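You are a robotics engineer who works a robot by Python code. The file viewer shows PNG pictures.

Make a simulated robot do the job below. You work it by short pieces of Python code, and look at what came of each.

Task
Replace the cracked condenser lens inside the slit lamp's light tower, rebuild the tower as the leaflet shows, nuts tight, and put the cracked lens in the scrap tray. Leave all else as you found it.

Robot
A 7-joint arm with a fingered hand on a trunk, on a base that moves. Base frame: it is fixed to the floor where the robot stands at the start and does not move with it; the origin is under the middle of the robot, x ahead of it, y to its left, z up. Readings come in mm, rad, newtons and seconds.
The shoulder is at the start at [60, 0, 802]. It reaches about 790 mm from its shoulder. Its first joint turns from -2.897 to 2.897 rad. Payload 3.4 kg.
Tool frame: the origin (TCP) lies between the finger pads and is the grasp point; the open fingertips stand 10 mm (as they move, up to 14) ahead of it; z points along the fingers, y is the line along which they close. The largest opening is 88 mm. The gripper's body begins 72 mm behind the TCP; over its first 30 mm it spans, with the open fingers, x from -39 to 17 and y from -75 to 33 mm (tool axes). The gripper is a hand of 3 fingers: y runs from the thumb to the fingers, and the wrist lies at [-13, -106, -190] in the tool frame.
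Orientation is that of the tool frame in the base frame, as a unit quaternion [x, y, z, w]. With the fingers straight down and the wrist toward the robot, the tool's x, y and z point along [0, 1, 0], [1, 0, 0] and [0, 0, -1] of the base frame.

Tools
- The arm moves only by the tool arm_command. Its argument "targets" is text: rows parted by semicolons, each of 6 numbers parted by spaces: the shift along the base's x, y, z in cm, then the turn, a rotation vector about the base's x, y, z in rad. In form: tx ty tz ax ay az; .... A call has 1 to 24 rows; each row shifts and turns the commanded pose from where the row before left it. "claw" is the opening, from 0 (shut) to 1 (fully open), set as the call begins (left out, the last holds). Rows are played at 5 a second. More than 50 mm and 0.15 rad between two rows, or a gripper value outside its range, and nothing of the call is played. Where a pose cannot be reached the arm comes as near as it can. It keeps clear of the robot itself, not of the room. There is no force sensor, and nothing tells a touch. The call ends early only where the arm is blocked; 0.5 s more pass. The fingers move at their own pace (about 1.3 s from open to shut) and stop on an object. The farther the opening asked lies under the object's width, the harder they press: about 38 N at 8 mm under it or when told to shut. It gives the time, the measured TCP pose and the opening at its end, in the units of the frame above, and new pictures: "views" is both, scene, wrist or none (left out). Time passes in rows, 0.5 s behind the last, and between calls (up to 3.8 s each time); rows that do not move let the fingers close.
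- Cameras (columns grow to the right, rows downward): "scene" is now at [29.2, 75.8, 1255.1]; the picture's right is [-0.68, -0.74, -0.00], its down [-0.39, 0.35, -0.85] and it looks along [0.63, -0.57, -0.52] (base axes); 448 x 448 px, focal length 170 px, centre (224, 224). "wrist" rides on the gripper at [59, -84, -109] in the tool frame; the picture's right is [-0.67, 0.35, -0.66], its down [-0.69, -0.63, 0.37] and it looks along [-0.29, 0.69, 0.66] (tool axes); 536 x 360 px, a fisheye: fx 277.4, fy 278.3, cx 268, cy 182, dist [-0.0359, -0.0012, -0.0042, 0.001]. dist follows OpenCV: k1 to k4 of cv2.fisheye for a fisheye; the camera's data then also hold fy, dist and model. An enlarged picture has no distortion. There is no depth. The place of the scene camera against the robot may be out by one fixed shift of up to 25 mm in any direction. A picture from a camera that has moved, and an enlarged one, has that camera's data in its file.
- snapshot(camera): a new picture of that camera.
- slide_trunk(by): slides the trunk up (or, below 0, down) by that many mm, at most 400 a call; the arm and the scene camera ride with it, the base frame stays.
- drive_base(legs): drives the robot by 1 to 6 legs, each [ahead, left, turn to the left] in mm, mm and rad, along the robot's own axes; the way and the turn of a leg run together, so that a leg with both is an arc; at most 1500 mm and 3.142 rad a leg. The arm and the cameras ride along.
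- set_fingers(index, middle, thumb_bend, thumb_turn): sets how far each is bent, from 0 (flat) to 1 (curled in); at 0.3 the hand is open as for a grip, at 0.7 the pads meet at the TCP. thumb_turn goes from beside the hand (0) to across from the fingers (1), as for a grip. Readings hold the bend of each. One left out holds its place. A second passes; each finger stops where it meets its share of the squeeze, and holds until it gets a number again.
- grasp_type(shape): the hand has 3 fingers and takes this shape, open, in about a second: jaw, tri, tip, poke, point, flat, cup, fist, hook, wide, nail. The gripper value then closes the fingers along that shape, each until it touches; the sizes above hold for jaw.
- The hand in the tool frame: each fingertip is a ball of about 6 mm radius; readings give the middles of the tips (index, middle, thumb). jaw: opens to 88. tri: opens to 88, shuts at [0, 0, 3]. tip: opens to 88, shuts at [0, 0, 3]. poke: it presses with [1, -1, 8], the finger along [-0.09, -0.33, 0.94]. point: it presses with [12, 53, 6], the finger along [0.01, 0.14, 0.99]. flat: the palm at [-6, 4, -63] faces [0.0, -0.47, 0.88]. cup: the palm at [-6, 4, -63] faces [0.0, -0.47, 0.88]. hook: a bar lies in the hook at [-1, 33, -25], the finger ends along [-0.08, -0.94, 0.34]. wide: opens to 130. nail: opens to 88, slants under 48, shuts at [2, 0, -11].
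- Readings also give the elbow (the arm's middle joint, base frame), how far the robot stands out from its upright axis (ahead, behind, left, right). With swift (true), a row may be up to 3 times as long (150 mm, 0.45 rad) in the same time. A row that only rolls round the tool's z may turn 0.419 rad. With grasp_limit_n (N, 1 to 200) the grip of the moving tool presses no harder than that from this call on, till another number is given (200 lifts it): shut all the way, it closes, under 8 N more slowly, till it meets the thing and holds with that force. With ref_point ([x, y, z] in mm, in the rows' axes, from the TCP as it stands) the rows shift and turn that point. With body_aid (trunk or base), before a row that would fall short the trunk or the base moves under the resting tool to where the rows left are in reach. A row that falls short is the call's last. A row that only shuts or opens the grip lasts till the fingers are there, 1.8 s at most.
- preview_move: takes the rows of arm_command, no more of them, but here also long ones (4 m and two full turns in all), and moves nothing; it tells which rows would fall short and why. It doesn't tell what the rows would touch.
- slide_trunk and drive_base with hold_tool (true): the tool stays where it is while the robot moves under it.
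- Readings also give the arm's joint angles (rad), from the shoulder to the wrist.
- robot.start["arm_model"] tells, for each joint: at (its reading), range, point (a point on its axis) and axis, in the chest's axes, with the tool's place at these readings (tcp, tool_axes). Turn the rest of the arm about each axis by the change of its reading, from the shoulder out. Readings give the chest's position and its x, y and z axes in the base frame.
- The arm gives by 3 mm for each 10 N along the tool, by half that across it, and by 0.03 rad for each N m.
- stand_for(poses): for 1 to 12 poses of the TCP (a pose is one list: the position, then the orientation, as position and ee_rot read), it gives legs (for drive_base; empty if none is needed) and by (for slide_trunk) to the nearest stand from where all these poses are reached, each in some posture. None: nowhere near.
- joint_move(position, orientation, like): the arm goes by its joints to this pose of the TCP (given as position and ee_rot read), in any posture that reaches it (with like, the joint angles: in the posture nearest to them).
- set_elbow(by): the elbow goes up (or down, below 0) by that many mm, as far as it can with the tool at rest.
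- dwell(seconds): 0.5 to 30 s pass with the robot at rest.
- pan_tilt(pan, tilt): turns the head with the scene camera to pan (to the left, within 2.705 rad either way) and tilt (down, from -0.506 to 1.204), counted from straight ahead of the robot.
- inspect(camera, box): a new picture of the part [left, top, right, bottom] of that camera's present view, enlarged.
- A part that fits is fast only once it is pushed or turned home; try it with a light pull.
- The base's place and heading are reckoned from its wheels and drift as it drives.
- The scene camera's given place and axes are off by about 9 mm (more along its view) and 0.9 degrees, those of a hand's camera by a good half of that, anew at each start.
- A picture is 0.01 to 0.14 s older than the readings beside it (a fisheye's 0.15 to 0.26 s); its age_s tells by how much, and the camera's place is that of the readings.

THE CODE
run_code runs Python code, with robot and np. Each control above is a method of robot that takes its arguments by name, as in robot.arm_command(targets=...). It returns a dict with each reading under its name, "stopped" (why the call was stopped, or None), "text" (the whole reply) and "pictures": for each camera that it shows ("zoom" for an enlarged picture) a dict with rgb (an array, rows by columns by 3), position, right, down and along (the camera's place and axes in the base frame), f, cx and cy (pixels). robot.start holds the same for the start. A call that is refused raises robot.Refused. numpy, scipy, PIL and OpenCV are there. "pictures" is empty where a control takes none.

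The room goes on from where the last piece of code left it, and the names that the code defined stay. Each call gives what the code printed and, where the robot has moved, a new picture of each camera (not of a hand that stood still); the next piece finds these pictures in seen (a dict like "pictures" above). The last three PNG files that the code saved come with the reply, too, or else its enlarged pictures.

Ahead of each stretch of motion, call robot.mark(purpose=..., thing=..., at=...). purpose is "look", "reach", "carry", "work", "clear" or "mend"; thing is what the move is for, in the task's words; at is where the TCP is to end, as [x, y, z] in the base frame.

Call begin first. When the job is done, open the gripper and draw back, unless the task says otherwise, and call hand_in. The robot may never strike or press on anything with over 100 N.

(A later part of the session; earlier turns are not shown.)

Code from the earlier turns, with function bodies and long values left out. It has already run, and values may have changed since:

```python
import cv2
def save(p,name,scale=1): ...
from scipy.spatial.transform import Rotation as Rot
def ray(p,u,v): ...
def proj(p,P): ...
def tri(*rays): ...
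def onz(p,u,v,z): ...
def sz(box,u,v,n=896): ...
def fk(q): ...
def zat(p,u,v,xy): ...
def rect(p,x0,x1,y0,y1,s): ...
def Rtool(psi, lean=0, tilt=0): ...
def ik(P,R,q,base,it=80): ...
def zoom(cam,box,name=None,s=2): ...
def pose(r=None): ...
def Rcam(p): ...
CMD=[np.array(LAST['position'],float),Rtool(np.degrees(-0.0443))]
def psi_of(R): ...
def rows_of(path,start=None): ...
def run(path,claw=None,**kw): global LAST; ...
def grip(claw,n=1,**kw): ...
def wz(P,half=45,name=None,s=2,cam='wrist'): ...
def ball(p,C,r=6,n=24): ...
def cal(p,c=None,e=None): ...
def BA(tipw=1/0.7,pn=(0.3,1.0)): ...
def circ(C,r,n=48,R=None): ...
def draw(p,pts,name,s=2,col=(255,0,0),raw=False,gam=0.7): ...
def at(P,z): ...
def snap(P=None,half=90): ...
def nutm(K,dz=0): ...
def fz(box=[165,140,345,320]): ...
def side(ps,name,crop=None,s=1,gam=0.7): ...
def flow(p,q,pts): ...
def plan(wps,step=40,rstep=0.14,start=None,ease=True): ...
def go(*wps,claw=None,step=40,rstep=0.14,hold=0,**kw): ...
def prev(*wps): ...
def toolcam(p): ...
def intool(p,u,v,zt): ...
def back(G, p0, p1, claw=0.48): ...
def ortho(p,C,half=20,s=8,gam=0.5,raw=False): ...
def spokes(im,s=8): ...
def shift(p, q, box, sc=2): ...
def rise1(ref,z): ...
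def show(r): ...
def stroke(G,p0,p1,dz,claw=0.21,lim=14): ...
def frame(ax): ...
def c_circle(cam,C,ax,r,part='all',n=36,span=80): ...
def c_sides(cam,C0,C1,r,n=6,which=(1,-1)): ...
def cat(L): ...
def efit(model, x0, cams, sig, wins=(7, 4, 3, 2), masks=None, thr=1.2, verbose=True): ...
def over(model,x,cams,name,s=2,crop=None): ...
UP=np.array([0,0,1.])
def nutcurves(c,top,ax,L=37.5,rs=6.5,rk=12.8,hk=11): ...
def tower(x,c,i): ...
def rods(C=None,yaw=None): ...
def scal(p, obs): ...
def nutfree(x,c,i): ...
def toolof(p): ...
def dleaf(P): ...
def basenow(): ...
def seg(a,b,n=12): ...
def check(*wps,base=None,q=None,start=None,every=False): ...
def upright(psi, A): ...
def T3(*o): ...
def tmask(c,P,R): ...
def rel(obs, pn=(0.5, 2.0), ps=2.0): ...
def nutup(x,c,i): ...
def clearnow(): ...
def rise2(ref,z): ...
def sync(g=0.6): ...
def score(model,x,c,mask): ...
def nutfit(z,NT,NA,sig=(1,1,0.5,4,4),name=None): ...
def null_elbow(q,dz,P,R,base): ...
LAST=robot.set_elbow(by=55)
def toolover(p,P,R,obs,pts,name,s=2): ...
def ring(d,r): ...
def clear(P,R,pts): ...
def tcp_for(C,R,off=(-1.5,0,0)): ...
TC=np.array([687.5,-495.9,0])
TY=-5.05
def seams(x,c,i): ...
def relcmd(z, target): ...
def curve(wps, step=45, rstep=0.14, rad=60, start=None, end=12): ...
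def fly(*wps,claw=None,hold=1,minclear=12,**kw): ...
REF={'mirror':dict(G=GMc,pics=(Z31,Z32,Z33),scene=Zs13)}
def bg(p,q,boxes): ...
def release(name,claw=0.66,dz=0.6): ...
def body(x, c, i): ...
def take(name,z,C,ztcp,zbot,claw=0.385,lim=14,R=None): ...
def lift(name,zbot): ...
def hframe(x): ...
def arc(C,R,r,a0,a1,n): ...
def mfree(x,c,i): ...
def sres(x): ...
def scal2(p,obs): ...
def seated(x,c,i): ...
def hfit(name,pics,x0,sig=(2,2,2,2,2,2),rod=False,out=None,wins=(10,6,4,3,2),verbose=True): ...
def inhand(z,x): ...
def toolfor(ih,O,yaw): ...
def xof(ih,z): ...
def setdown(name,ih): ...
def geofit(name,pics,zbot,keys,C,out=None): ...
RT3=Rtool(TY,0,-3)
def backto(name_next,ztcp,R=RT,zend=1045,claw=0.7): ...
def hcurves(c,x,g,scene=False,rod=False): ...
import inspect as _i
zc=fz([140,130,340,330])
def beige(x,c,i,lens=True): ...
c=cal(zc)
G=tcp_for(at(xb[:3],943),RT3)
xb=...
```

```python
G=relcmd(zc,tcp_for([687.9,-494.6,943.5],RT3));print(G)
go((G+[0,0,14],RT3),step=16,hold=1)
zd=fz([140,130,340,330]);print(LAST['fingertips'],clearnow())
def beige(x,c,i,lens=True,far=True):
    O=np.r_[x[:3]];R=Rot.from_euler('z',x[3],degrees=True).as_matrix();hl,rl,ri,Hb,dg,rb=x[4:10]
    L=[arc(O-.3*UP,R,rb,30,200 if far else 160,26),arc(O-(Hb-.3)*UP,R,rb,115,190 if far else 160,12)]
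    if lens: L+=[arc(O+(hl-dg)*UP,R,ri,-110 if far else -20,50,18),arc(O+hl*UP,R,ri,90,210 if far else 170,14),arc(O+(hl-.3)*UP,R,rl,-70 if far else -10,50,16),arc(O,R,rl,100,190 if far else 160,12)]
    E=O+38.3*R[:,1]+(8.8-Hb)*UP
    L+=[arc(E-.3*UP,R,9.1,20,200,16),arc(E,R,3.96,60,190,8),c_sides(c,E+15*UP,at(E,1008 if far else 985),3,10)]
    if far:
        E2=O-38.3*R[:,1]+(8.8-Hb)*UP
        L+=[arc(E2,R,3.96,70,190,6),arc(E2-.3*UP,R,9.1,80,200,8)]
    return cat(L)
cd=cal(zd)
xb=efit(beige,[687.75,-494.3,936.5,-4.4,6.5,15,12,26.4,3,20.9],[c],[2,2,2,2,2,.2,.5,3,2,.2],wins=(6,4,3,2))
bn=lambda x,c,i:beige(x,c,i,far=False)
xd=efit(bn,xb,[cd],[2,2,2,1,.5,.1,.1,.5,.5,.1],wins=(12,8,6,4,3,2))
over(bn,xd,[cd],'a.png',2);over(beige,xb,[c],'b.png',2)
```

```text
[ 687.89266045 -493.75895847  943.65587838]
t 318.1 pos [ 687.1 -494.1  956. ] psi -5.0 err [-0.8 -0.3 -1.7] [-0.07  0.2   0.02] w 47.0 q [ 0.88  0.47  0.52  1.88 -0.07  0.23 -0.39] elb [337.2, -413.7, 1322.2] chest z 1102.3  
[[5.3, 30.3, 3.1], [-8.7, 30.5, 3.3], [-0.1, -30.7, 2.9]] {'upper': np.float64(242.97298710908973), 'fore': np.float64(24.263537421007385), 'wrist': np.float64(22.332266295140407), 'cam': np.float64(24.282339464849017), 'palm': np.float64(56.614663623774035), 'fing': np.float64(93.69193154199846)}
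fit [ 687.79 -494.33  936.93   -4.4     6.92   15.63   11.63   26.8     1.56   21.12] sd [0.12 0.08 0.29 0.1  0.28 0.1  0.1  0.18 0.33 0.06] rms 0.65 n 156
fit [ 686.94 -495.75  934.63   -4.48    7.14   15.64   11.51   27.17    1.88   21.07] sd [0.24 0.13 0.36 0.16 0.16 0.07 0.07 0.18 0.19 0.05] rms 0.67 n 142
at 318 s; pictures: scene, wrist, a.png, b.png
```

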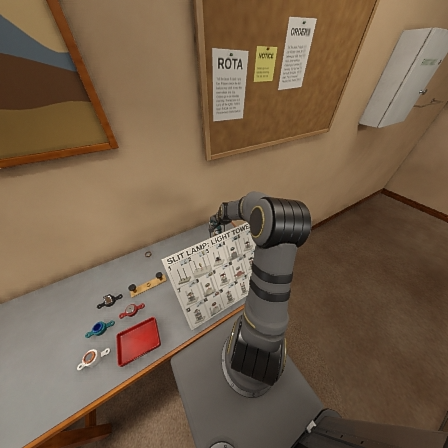

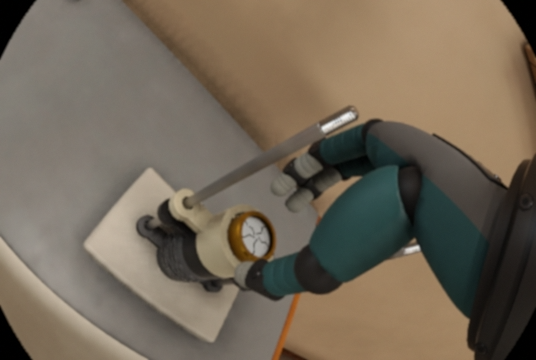

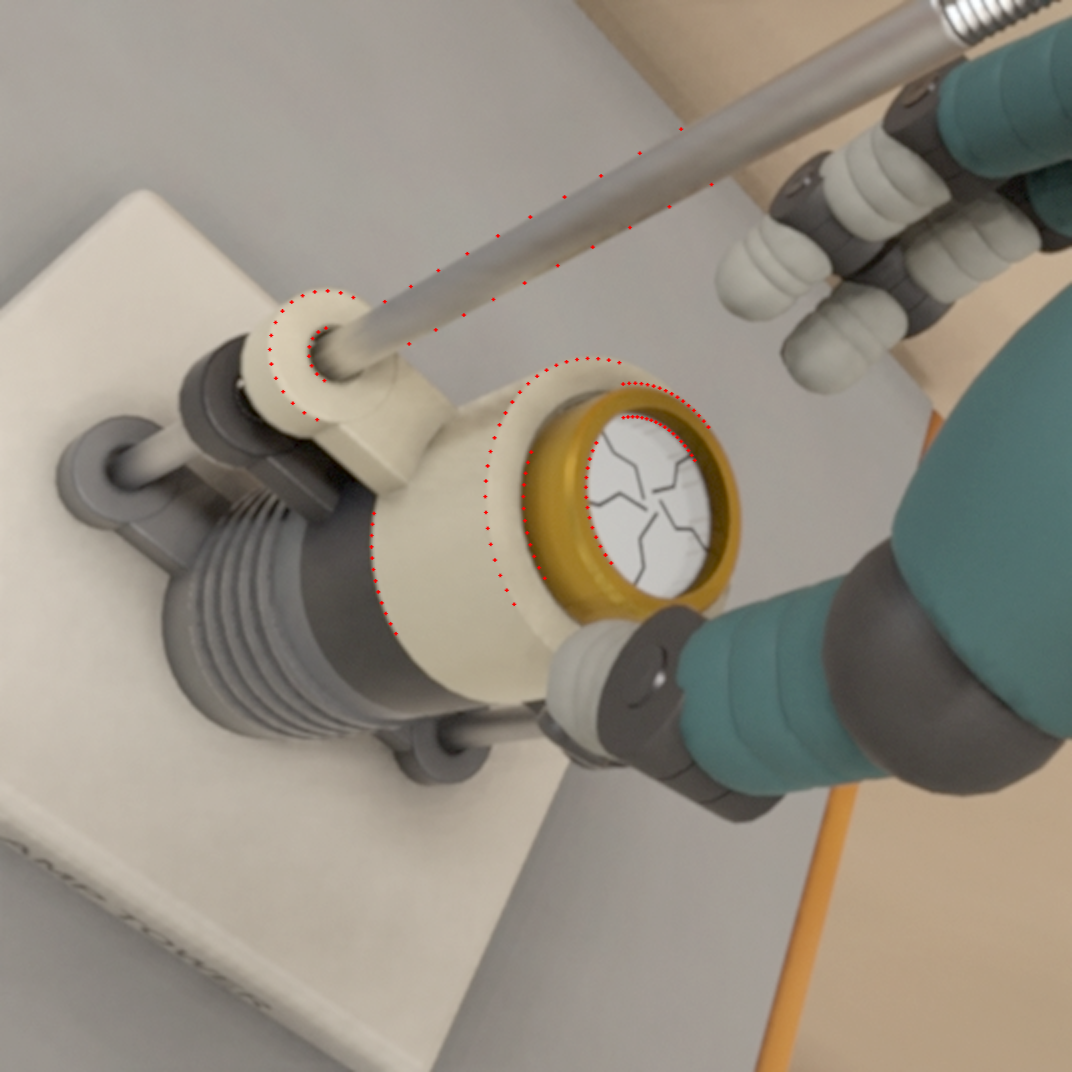

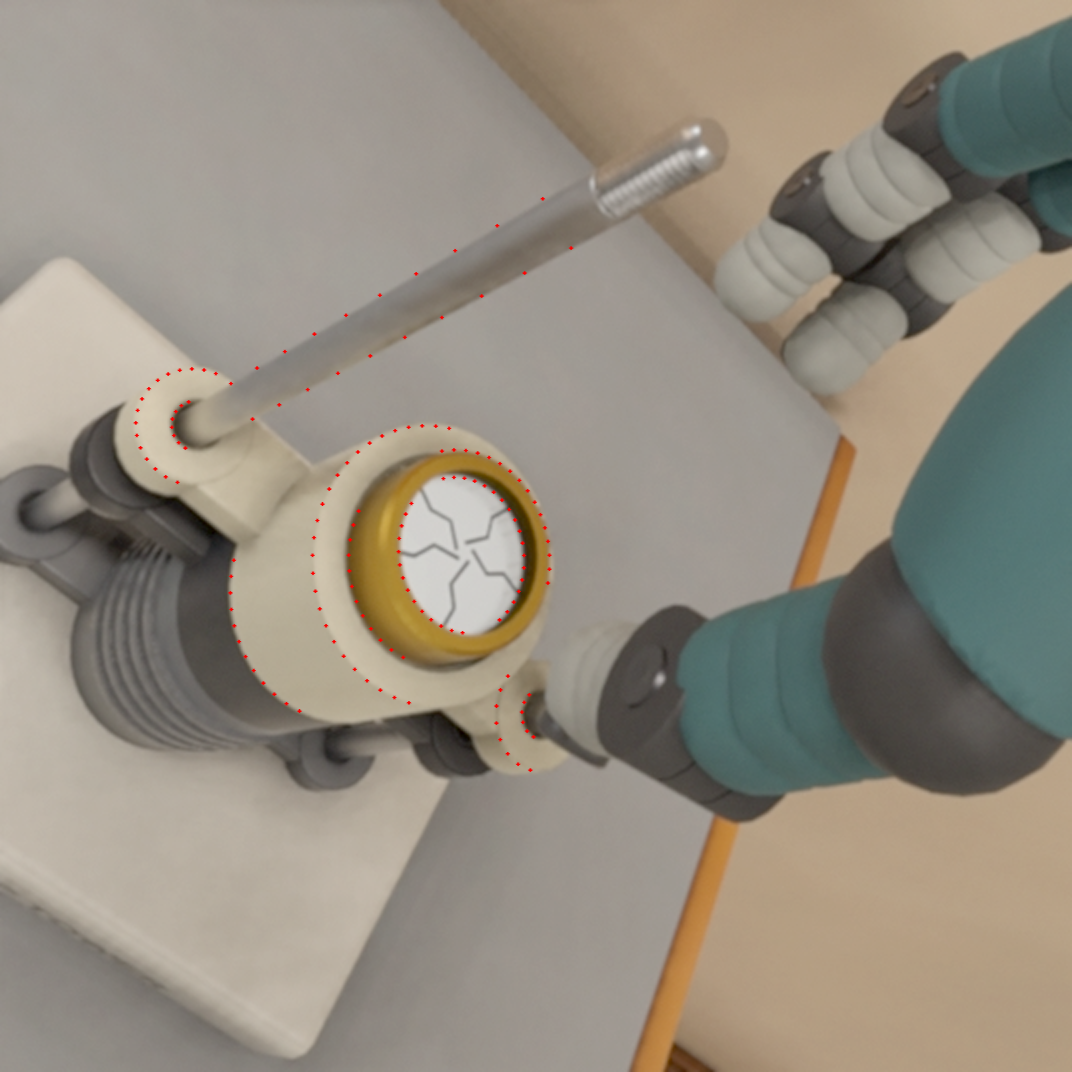

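```python
print(toolof(zd)[0],zd['cmd'][0],zd['tool'][0])
G=relcmd(zd,tcp_for(at(xd[:3],xd[2]+9.2),RT3,off=(-1.4,0,0)));print(G)
go((G,RT3,6),hold=1)
ze=fz([140,130,340,330])
xe=efit(bn,xd,[cal(ze)],[2,2,2,1,.5,.1,.1,.5,.5,.1],wins=(12,8,6,4,3,2))
P,R=toolof(ze);print('seat in tool',R.T@(xe[:3]-P),clearnow())
over(bn,xe,[cal(ze)],'a.png',2)
```

```text
[ 687.04833084 -494.14824272  956.26509359] [ 687.89266045 -493.75895847  957.65587838] [ 687.1 -494.1  956. ]
[ 687.90314527 -493.96935821  945.15212601]
t 319.4 pos [ 688.1 -494.   943.9] psi -5.0 err [ 0.2 -0.  -1.3] [-0.07  0.2   0.02] w 47.0 q [ 0.86  0.49  0.51  1.89 -0.08  0.2  -0.38] elb [340.8, -416.9, 1319.2] chest z 1102.3  
fit [ 687.29 -496.25  934.46   -4.69    7.49   15.64   11.43   27.47    2.01   20.94] sd [0.24 0.13 0.32 0.16 0.15 0.07 0.07 0.17 0.18 0.05] rms 0.69 n 142
seat in tool [-0.84189585  0.70455399  9.24973173] {'upper': np.float64(242.97317450876147), 'fore': np.float64(14.658582910303728), 'wrist': np.float64(15.823397140003102), 'cam': np.float64(30.654268659966945), 'palm': np.float64(60.732433537688294), 'fing': np.float64(100.65140640781884)}
at 319 s; pictures: scene, wrist, a.png
```

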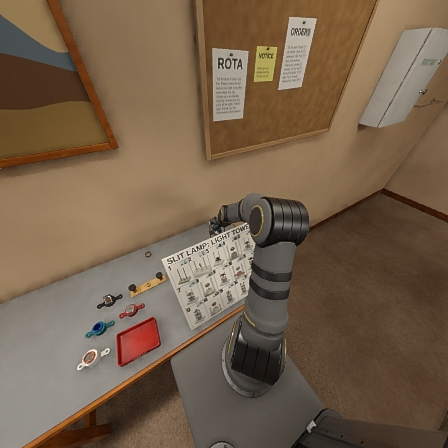

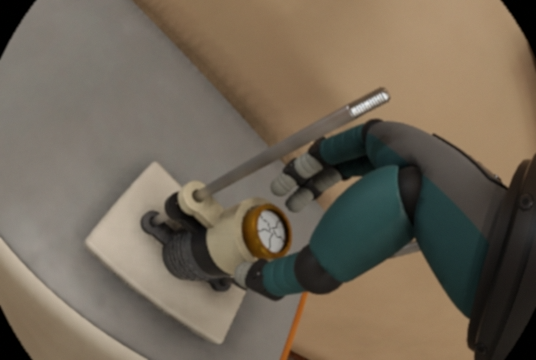

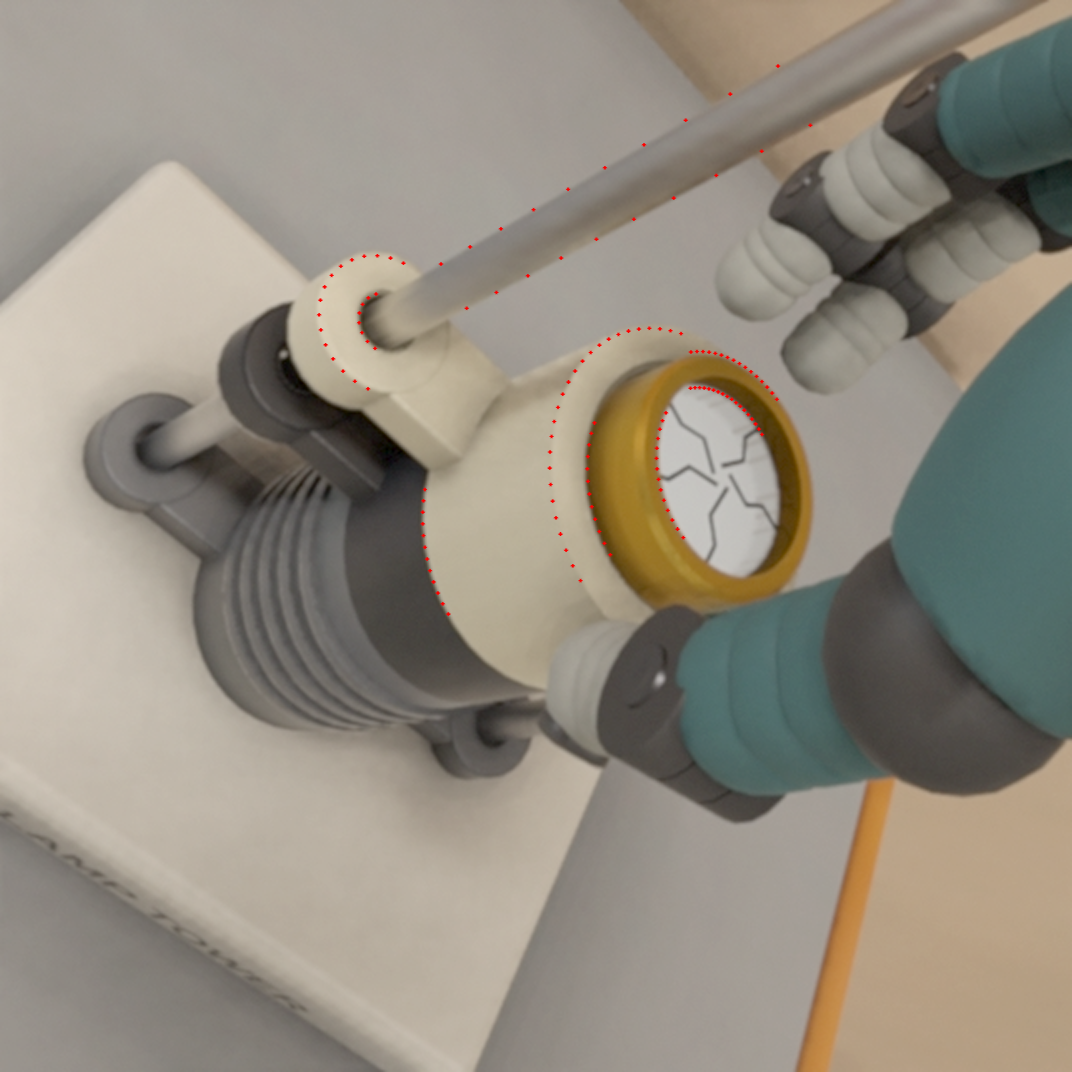

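```python
REF['cracked']=dict(G=G.copy(),R=RT3,seat=xe.copy(),pics=[zc,zd,ze])
grip(0.24,n=4,grasp_limit_n=12);print(LAST['fingertips'])
zf=fz([140,130,340,330]);save(zf,'a.png',2)
```

```text
t 320.9 pos [ 688.4 -494.4  944.7] psi -5.2 err [ 0.5 -0.4 -0.5] [ 0.08  0.02 -0.14] w 27.2 q [ 0.86  0.49  0.51  1.89 -0.08  0.2  -0.38] elb [340.8, -416.9, 1319.2] chest z 1102.3  
[[4.8, 18.7, 3.5], [-8.9, 20.0, 2.9], [-0.2, -20.6, 2.2]]
at 321 s; pictures: scene, wrist, a.png
```

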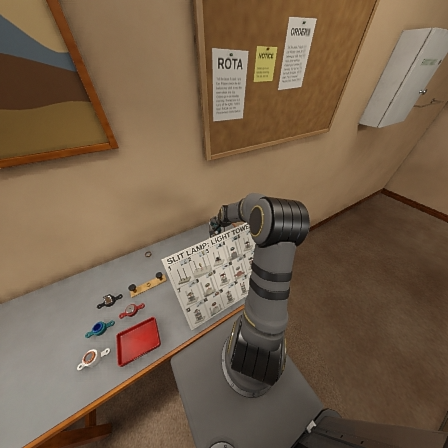

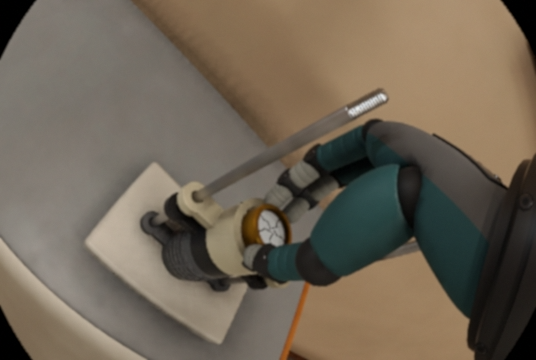

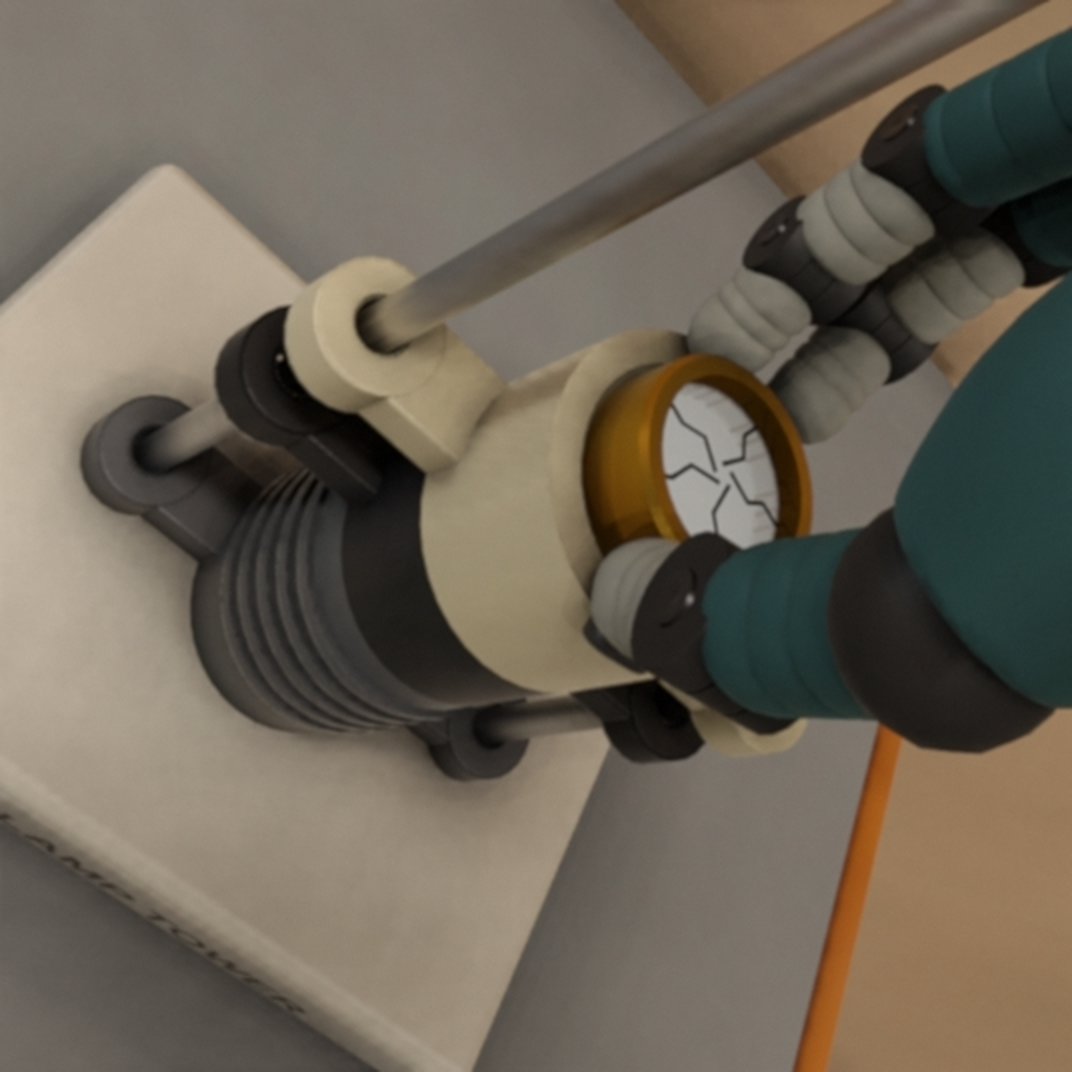

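```python
robot.mark(purpose='carry',thing='cracked lens',at=[500,-48,840])
go((G+[0,0,8],RT3,4),(G+[0,0,36],RT3,12),hold=1);print(LAST['fingertips'])
zg=fz([140,130,340,330]);save(zg,'a.png',2);REF['cracked']['pics']+=[zf,zg]
```

```text
t 322.5 pos [ 687.9 -494.9  979.3] psi -5.1 err [-0.  -0.9 -1.9] [-0.08  0.03 -0.06] w 26.1 q [ 0.91  0.42  0.56  1.87 -0.04  0.29 -0.39] elb [324.4, -408.2, 1327.3] chest z 1102.3  
[[6.3, 19.1, 2.9], [-10.0, 21.0, 2.9], [0.2, -19.2, 2.5]]
at 323 s; pictures: scene, wrist, a.png
```

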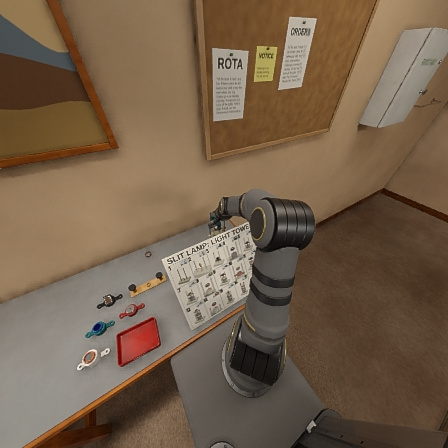

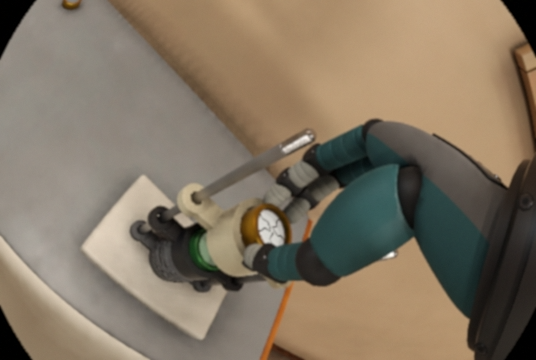

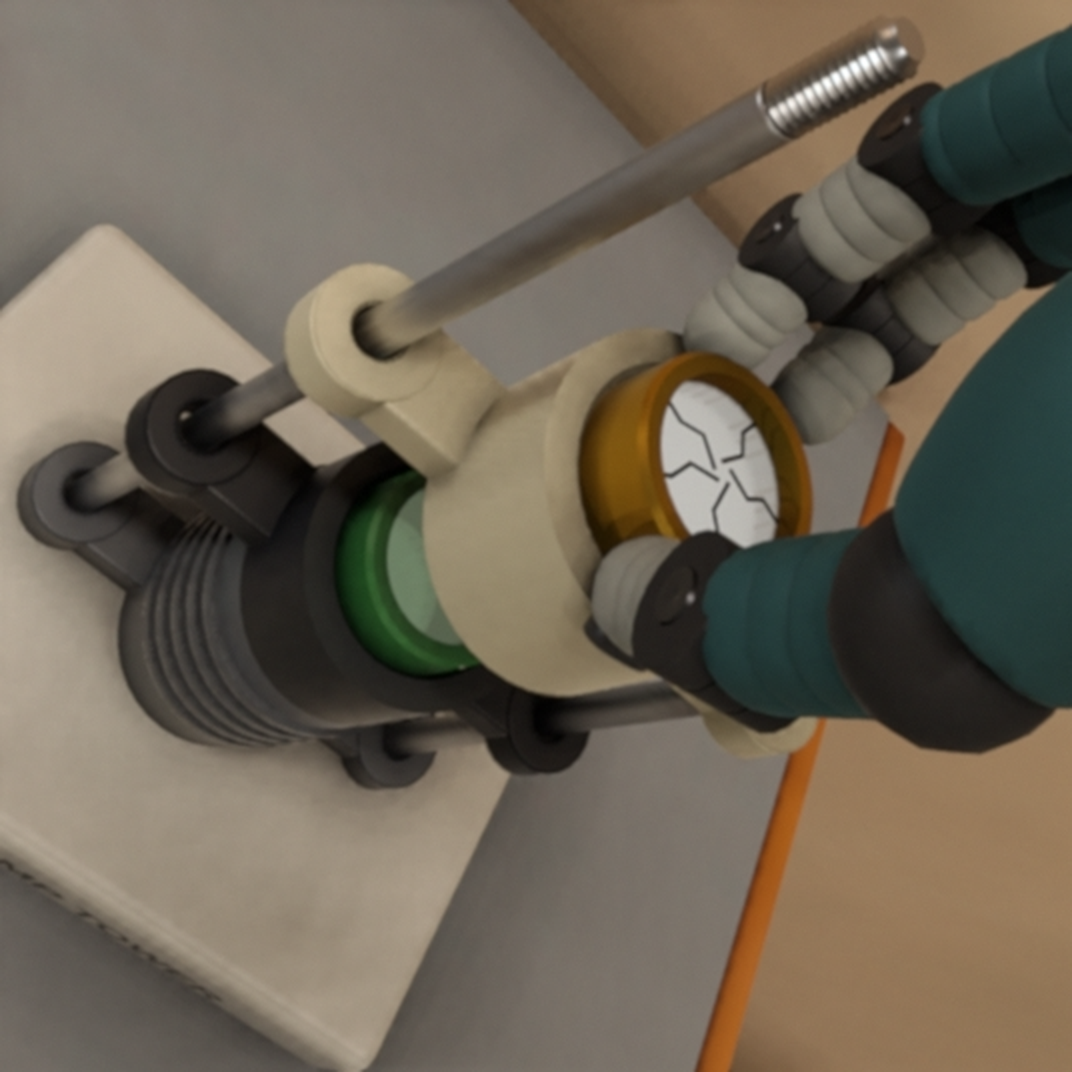

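```python
za=zoom('wrist',[225,195,305,275]);save(255*(za['rgb']/255.)**0.6 if False else za,'a.png',2)
im=(255*(za['rgb']/255.)**0.55).astype(np.uint8);save(cv2.resize(im,None,fx=2,fy=2,interpolation=cv2.INTER_CUBIC),'a.png')
zs=zoom('scene',[200,205,234,239],'b.png')
def crop(z,b,s=5): return cv2.resize((255*(z['rgb'][b[1]:b[3],b[0]:b[2]]/255.)**0.55).astype(np.uint8),None,fx=s,fy=s,interpolation=cv2.INTER_CUBIC)
save(np.hstack([crop(z,(260,150,430,380),3) for z in (ze,zf,zg)]),'c.png')
```

```text
at 323 s; pictures: a.png, b.png, c.png
```

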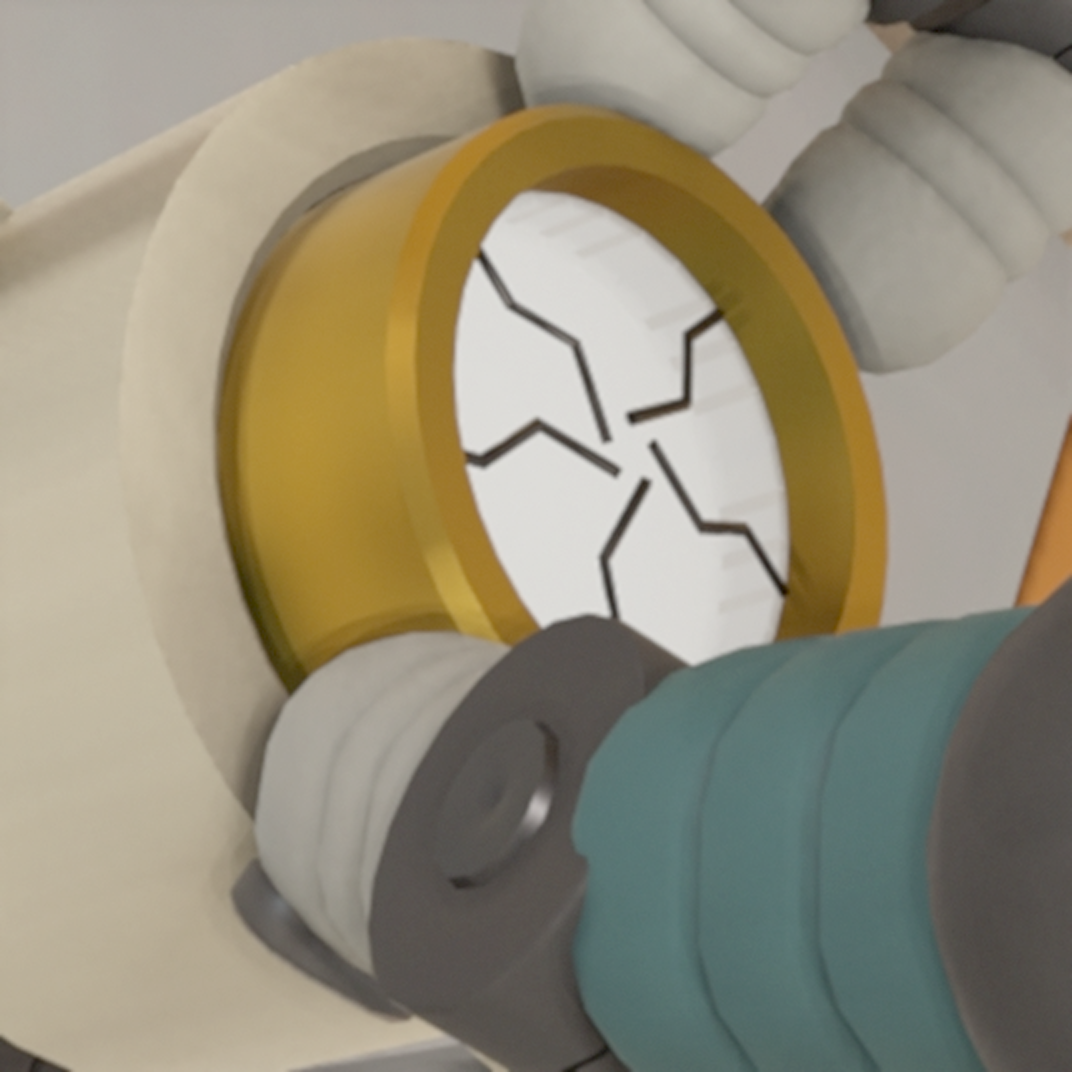

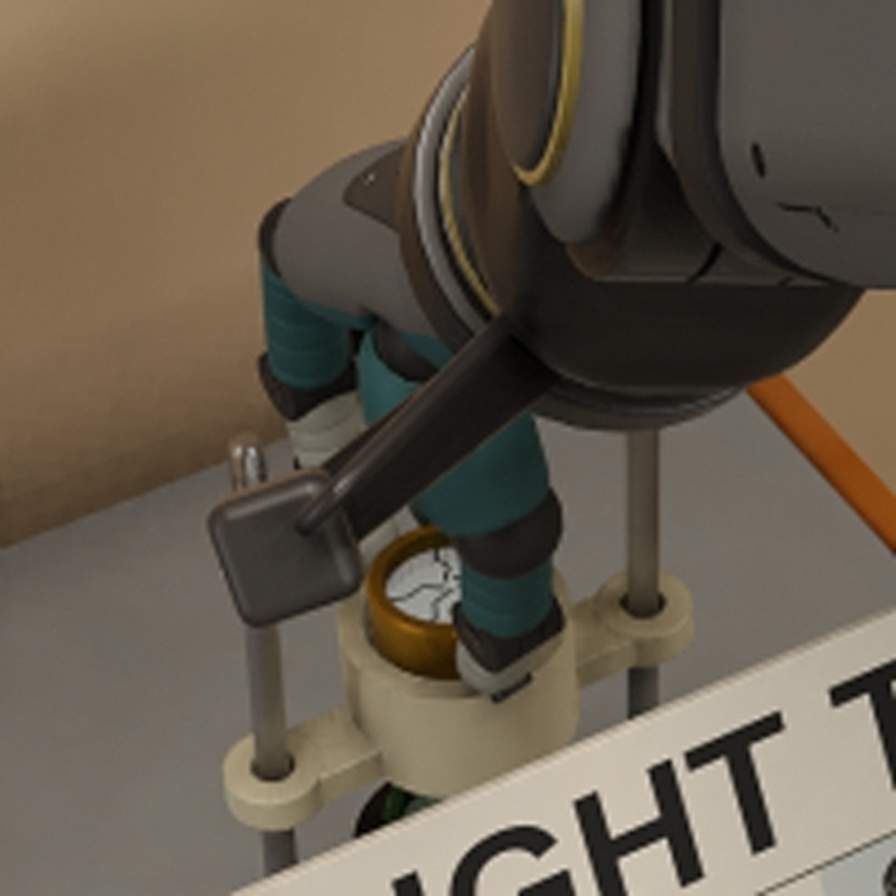

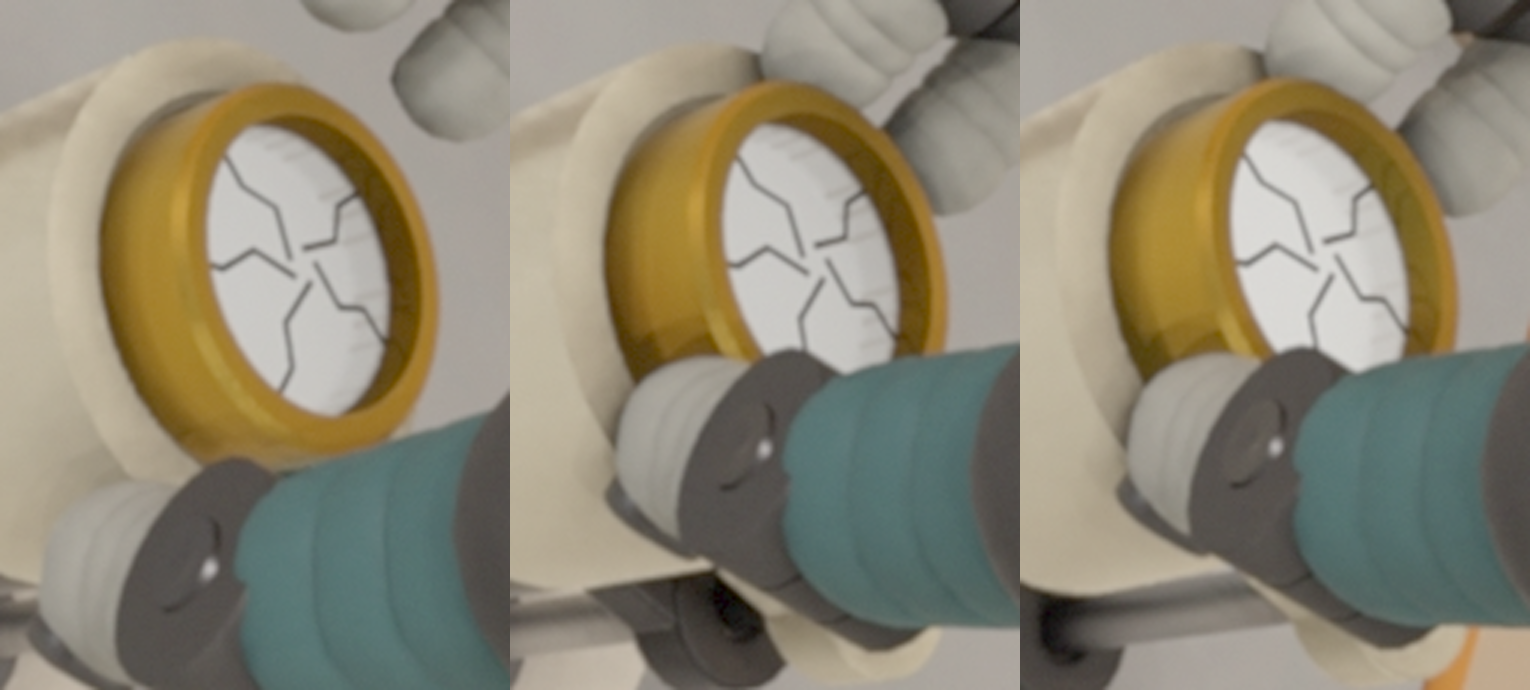

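```python
P,R=toolof(za);ca=cal(za)
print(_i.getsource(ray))
def intool(z,uv,x):
    P,R=toolof(z);c=cal(z);o=R.T@(c['position']-P);d=R.T@(c['along']+c['right']*(uv[0]/2-c['cx'])/c['f']+c['down']*(uv[1]/2-c['cy'])/c['f']);return o+d*(x-o[0])/d[0]
for x in (3,4,5):
    print(x,[intool(za,uv,x).round(1) for uv in ((234,895),(255,862),(385,1015))])
print('open',[intool(ze,uv,4).round(1) for uv in ((539,720),(548,708),(600,765))])
xg=efit(lambda x,c,i:beige(x,c,i,lens=False,far=False),xe+np.r_[0,0,35.5,np.zeros(7)],[cal(zg)],[2,2,2,1,.01,.01,.01,.1,.01,.01],wins=(12,8,6,4,3,2))
P,R=toolof(zg);print('seat in tool',R.T@(xg[:3]-P))
# lens pose
def lensm(x,c,i,lo=(100,165),H=None):
    O,R=hframe(np.r_[x[:5],TY])
    return cat([arc(O,R,LN['ri'],90,175,14),arc(O-LN['dg']*R[:,2],R,LN['ri'],-80,50,20),arc(O,R,LN['ri'],-80,60,20),arc(O-.5*R[:,2],R,LN['r'],-75,55,20),c_sides(c,O-1*R[:,2],O-6*R[:,2],LN['r'],4,which=(-1,))])
LN=dict(r=15,ri=12,dg=2.5)
def lg(x,c,i):
    LN.update(ri=x[5],dg=x[6]);return lensm(x,c,i)
xl=efit(lg,np.r_[xg[:2],xg[2]+8.7,0,0,12,2.5],[ca],[2,2,2,6,6,.5,1],wins=(25,15,10,6,4,3))
over(lg,xl,[ca],'a.png',2);P,R=toolof(za);print('lens top in tool',R.T@(xl[:3]-P))
tips=np.array(LAST['fingertips'])@R.T+P
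import matplotlib
```

```text
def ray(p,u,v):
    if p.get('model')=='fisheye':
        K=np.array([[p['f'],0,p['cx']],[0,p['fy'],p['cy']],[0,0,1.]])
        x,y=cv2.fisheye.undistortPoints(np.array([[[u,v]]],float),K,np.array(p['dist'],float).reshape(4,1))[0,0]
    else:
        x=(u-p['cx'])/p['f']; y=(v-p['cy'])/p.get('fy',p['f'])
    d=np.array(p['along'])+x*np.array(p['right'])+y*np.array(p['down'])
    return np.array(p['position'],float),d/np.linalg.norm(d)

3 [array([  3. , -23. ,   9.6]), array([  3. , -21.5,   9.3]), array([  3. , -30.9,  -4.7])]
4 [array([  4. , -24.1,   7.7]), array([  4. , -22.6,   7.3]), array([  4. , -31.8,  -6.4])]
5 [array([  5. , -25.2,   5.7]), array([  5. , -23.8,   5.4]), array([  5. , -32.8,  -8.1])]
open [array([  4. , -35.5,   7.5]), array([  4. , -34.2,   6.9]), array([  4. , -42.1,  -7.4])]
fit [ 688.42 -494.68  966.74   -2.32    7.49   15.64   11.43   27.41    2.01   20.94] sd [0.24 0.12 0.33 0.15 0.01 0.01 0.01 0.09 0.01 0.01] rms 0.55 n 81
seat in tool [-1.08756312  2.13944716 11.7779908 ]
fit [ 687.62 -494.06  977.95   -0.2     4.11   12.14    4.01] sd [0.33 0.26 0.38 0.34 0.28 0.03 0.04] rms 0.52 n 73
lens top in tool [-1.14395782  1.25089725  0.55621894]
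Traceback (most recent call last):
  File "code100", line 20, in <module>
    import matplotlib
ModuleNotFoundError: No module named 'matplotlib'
at 323 s; pictures: a.png
```

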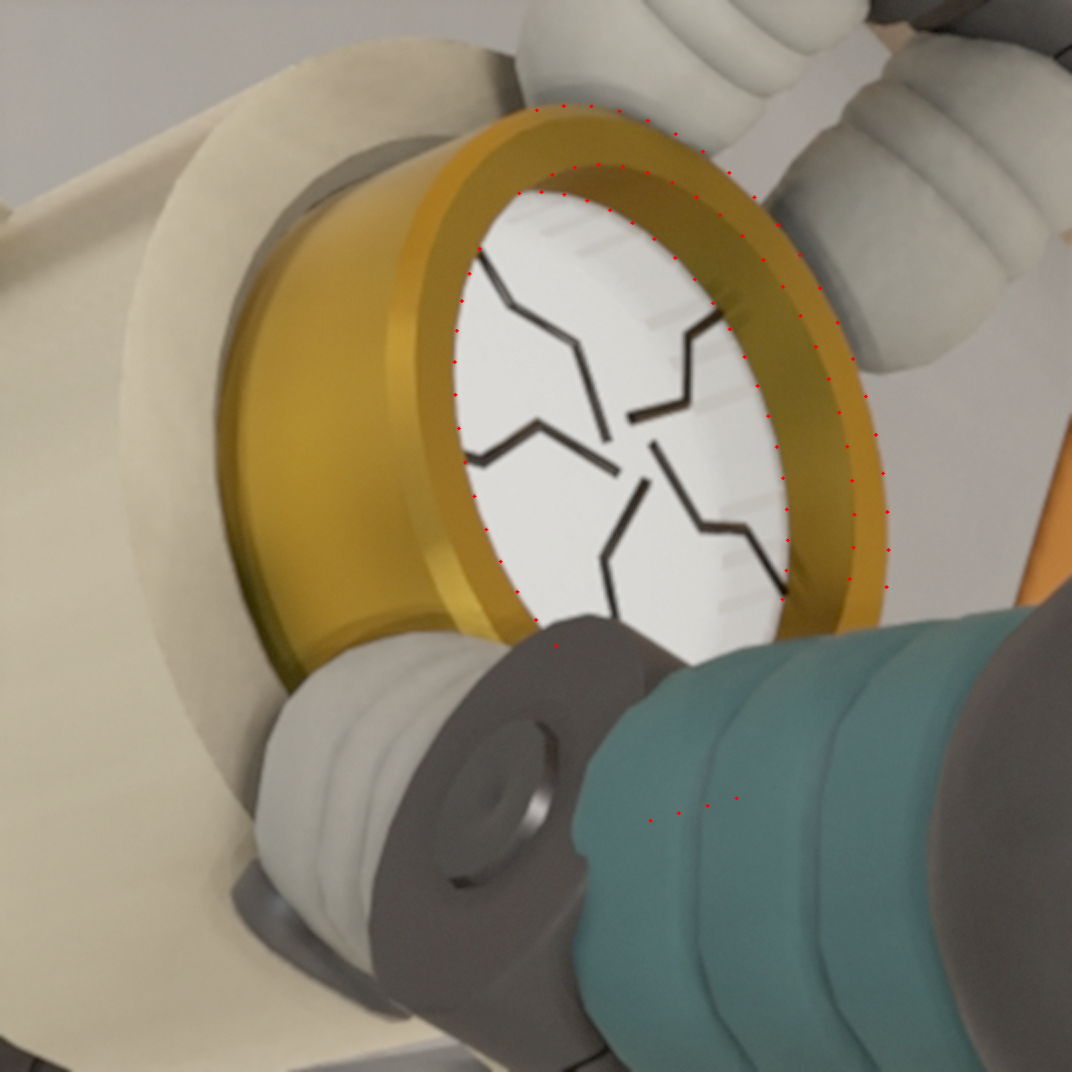

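```python
def beige2(x,c,i):
    O,R=hframe(x);z=R[:,2];Hb=27.4
    L=[arc(O-.3*z,R,20.94,35,150,26),arc(O-(Hb-.3)*z,R,20.94,115,190,14),arc(O,R,15.64,65,150,14),c_sides(c,O-2*z,O-14*z,20.94,5,which=(-1,))]
    E=O+38.3*R[:,1]+(8.8-Hb)*z
    L+=[arc(E-.3*z,R,9.1,20,200,16),arc(E,R,3.96,60,230,12),arc(E-7.7*z,R,9.1,85,190,12)]
    return cat(L)
for nm,z in (('ze',ze),('zf',zf),('zg',zg)):
    P,R=toolof(z);x=efit(beige2,np.r_[P+R@[-.84,.7,9.4],0,0,-4.7],[cal(z)],[2,2,2,3,3,2],wins=(8,6,4,3,2));print(nm,(R.T@(x[:3]-P)).round(2))
    xl=efit(lambda x,c,i:(LN.update(ri=12.1,dg=4),lensm(x,c,i))[1],np.r_[x[:3]+[0,0,8.5],0,0],[cal(z)],[2,2,2,6,6],wins=(10,6,4,3,2));print('  lens',(R.T@(xl[:3]-P)).round(2),(xl[:3]-x[:3]).round(2))
def balls(z,r=6):
    P,R=toolof(z);c=cal(z);L=[]
    for t in z['tips']:
        C=P+R@np.array(t);L.append(c_circle(c,C,C-c['position'],r,n=30))
    return cat(L)
over(lambda x_,c,i:cat([beige2(x,c,i),balls(zg)]),x,[cal(zg)],'a.png',2)
over(lambda x_,c,i:balls(ze),x,[cal(ze)],'b.png',2)
```

```text
fit [ 686.21 -495.3   936.49   -1.07    1.04   -5.12] sd [0.18 0.13 0.31 0.44 0.47 0.2 ] rms 0.67 n 97
ze [-0.1  -0.46  7.19]
fit [ 686.95 -496.13  943.27   -0.57   -0.24] sd [0.32 0.28 0.39 0.58 0.62] rms 0.39 n 78
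  lens [-1.23  0.32  0.45] [ 0.74 -0.84  6.78]
fit [ 687.3  -495.34  936.75   -1.33    1.52   -5.17] sd [0.25 0.16 0.41 0.53 0.47 0.23] rms 0.7 n 96
zf [-0.17 -0.43  8.03]
fit [ 689.05 -496.66  943.73    0.36    2.52] sd [0.45 0.36 0.53 0.64 0.64] rms 0.38 n 75
  lens [-1.69  1.42  1.13] [ 1.75 -1.32  6.98]
fit [ 686.84 -493.54  969.28   -4.33    1.61   -4.51] sd [0.23 0.16 0.37 0.5  0.52 0.25] rms 0.72 n 96
zg [-0.23  0.45  9.19]
fit [ 688.01 -494.43  977.36   -1.07    3.22] sd [0.46 0.37 0.54 0.65 0.65] rms 0.4 n 74
  lens [-1.45  1.68  1.16] [ 1.17 -0.89  8.07]
at 323 s; pictures: a.png, b.png
```

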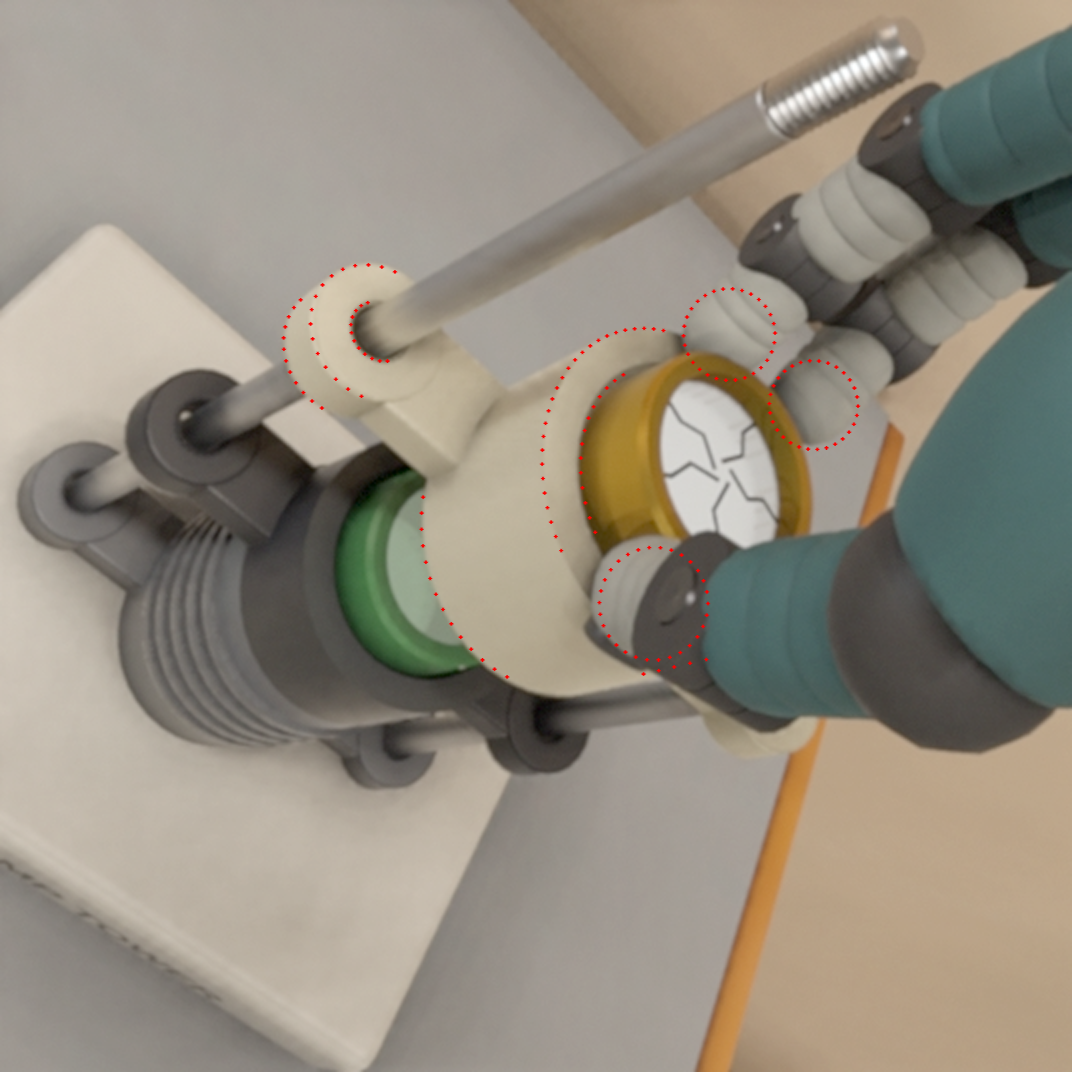

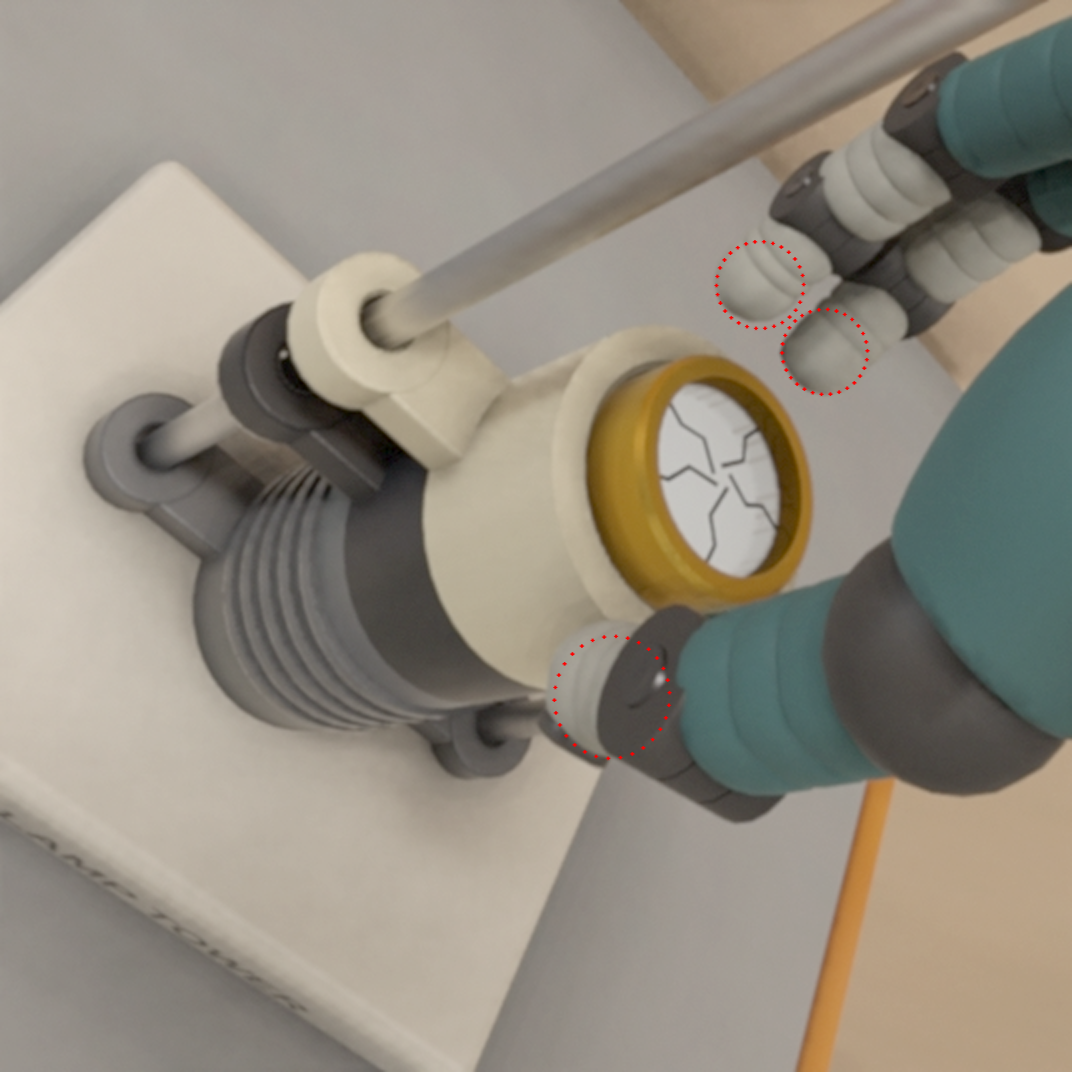

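```python
robot.mark(purpose='mend',thing='beige housing back on its seat, cracked lens gripped anew',at=list(G))
go((G+[0,0,13],RT3,12),(G+[0,0,0.8],RT3,4),hold=1)
zh=fz([140,130,340,330])
def bfit(z,zt=9.4,lens=True):
    P,R=toolof(z);x=efit(beige2,np.r_[P+R@[-.3,0,zt],0,0,-4.9],[cal(z)],[2,2,2,3,3,2],wins=(8,6,4,3,2),verbose=False);print('housing',x.round(2),'in tool',(R.T@(x[:3]-P)).round(2))
    if not lens: return x
    xl=efit(lambda x,c,i:(LN.update(ri=12.1,dg=4),lensm(x,c,i))[1],np.r_[P+R@[-1.4,1,1.5],0,0],[cal(z)],[2,2,2,6,6],wins=(10,6,4,3,2),verbose=False);print('lens',xl.round(2),'in tool',(R.T@(xl[:3]-P)).round(2))
    return x,xl
bfit(zh);print(LAST['fingertips'])
save(np.hstack([crop(z,(40,100,440,420),2) for z in (zf,zh)]),'a.png')
```

```text
t 324.2 pos [ 687.9 -493.6  944.4] psi -5.2 err [-0.   0.4 -1.6] [-0.08  0.03 -0.14] w 26.1 q [ 0.86  0.49  0.5   1.89 -0.07  0.2  -0.38] elb [341.3, -416.5, 1321.7] chest z 1102.4  
housing [ 687.81 -495.62  936.78   -5.01    2.15   -4.72] in tool [-0.27  0.13  8.93]
lens [ 690.1  -497.27  943.7    -2.12    3.25] in tool [-2.09  2.56  2.1 ]
[[6.3, 19.1, 2.9], [-10.0, 21.0, 2.9], [0.2, -19.2, 2.5]]
at 324 s; pictures: scene, wrist, a.png
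```

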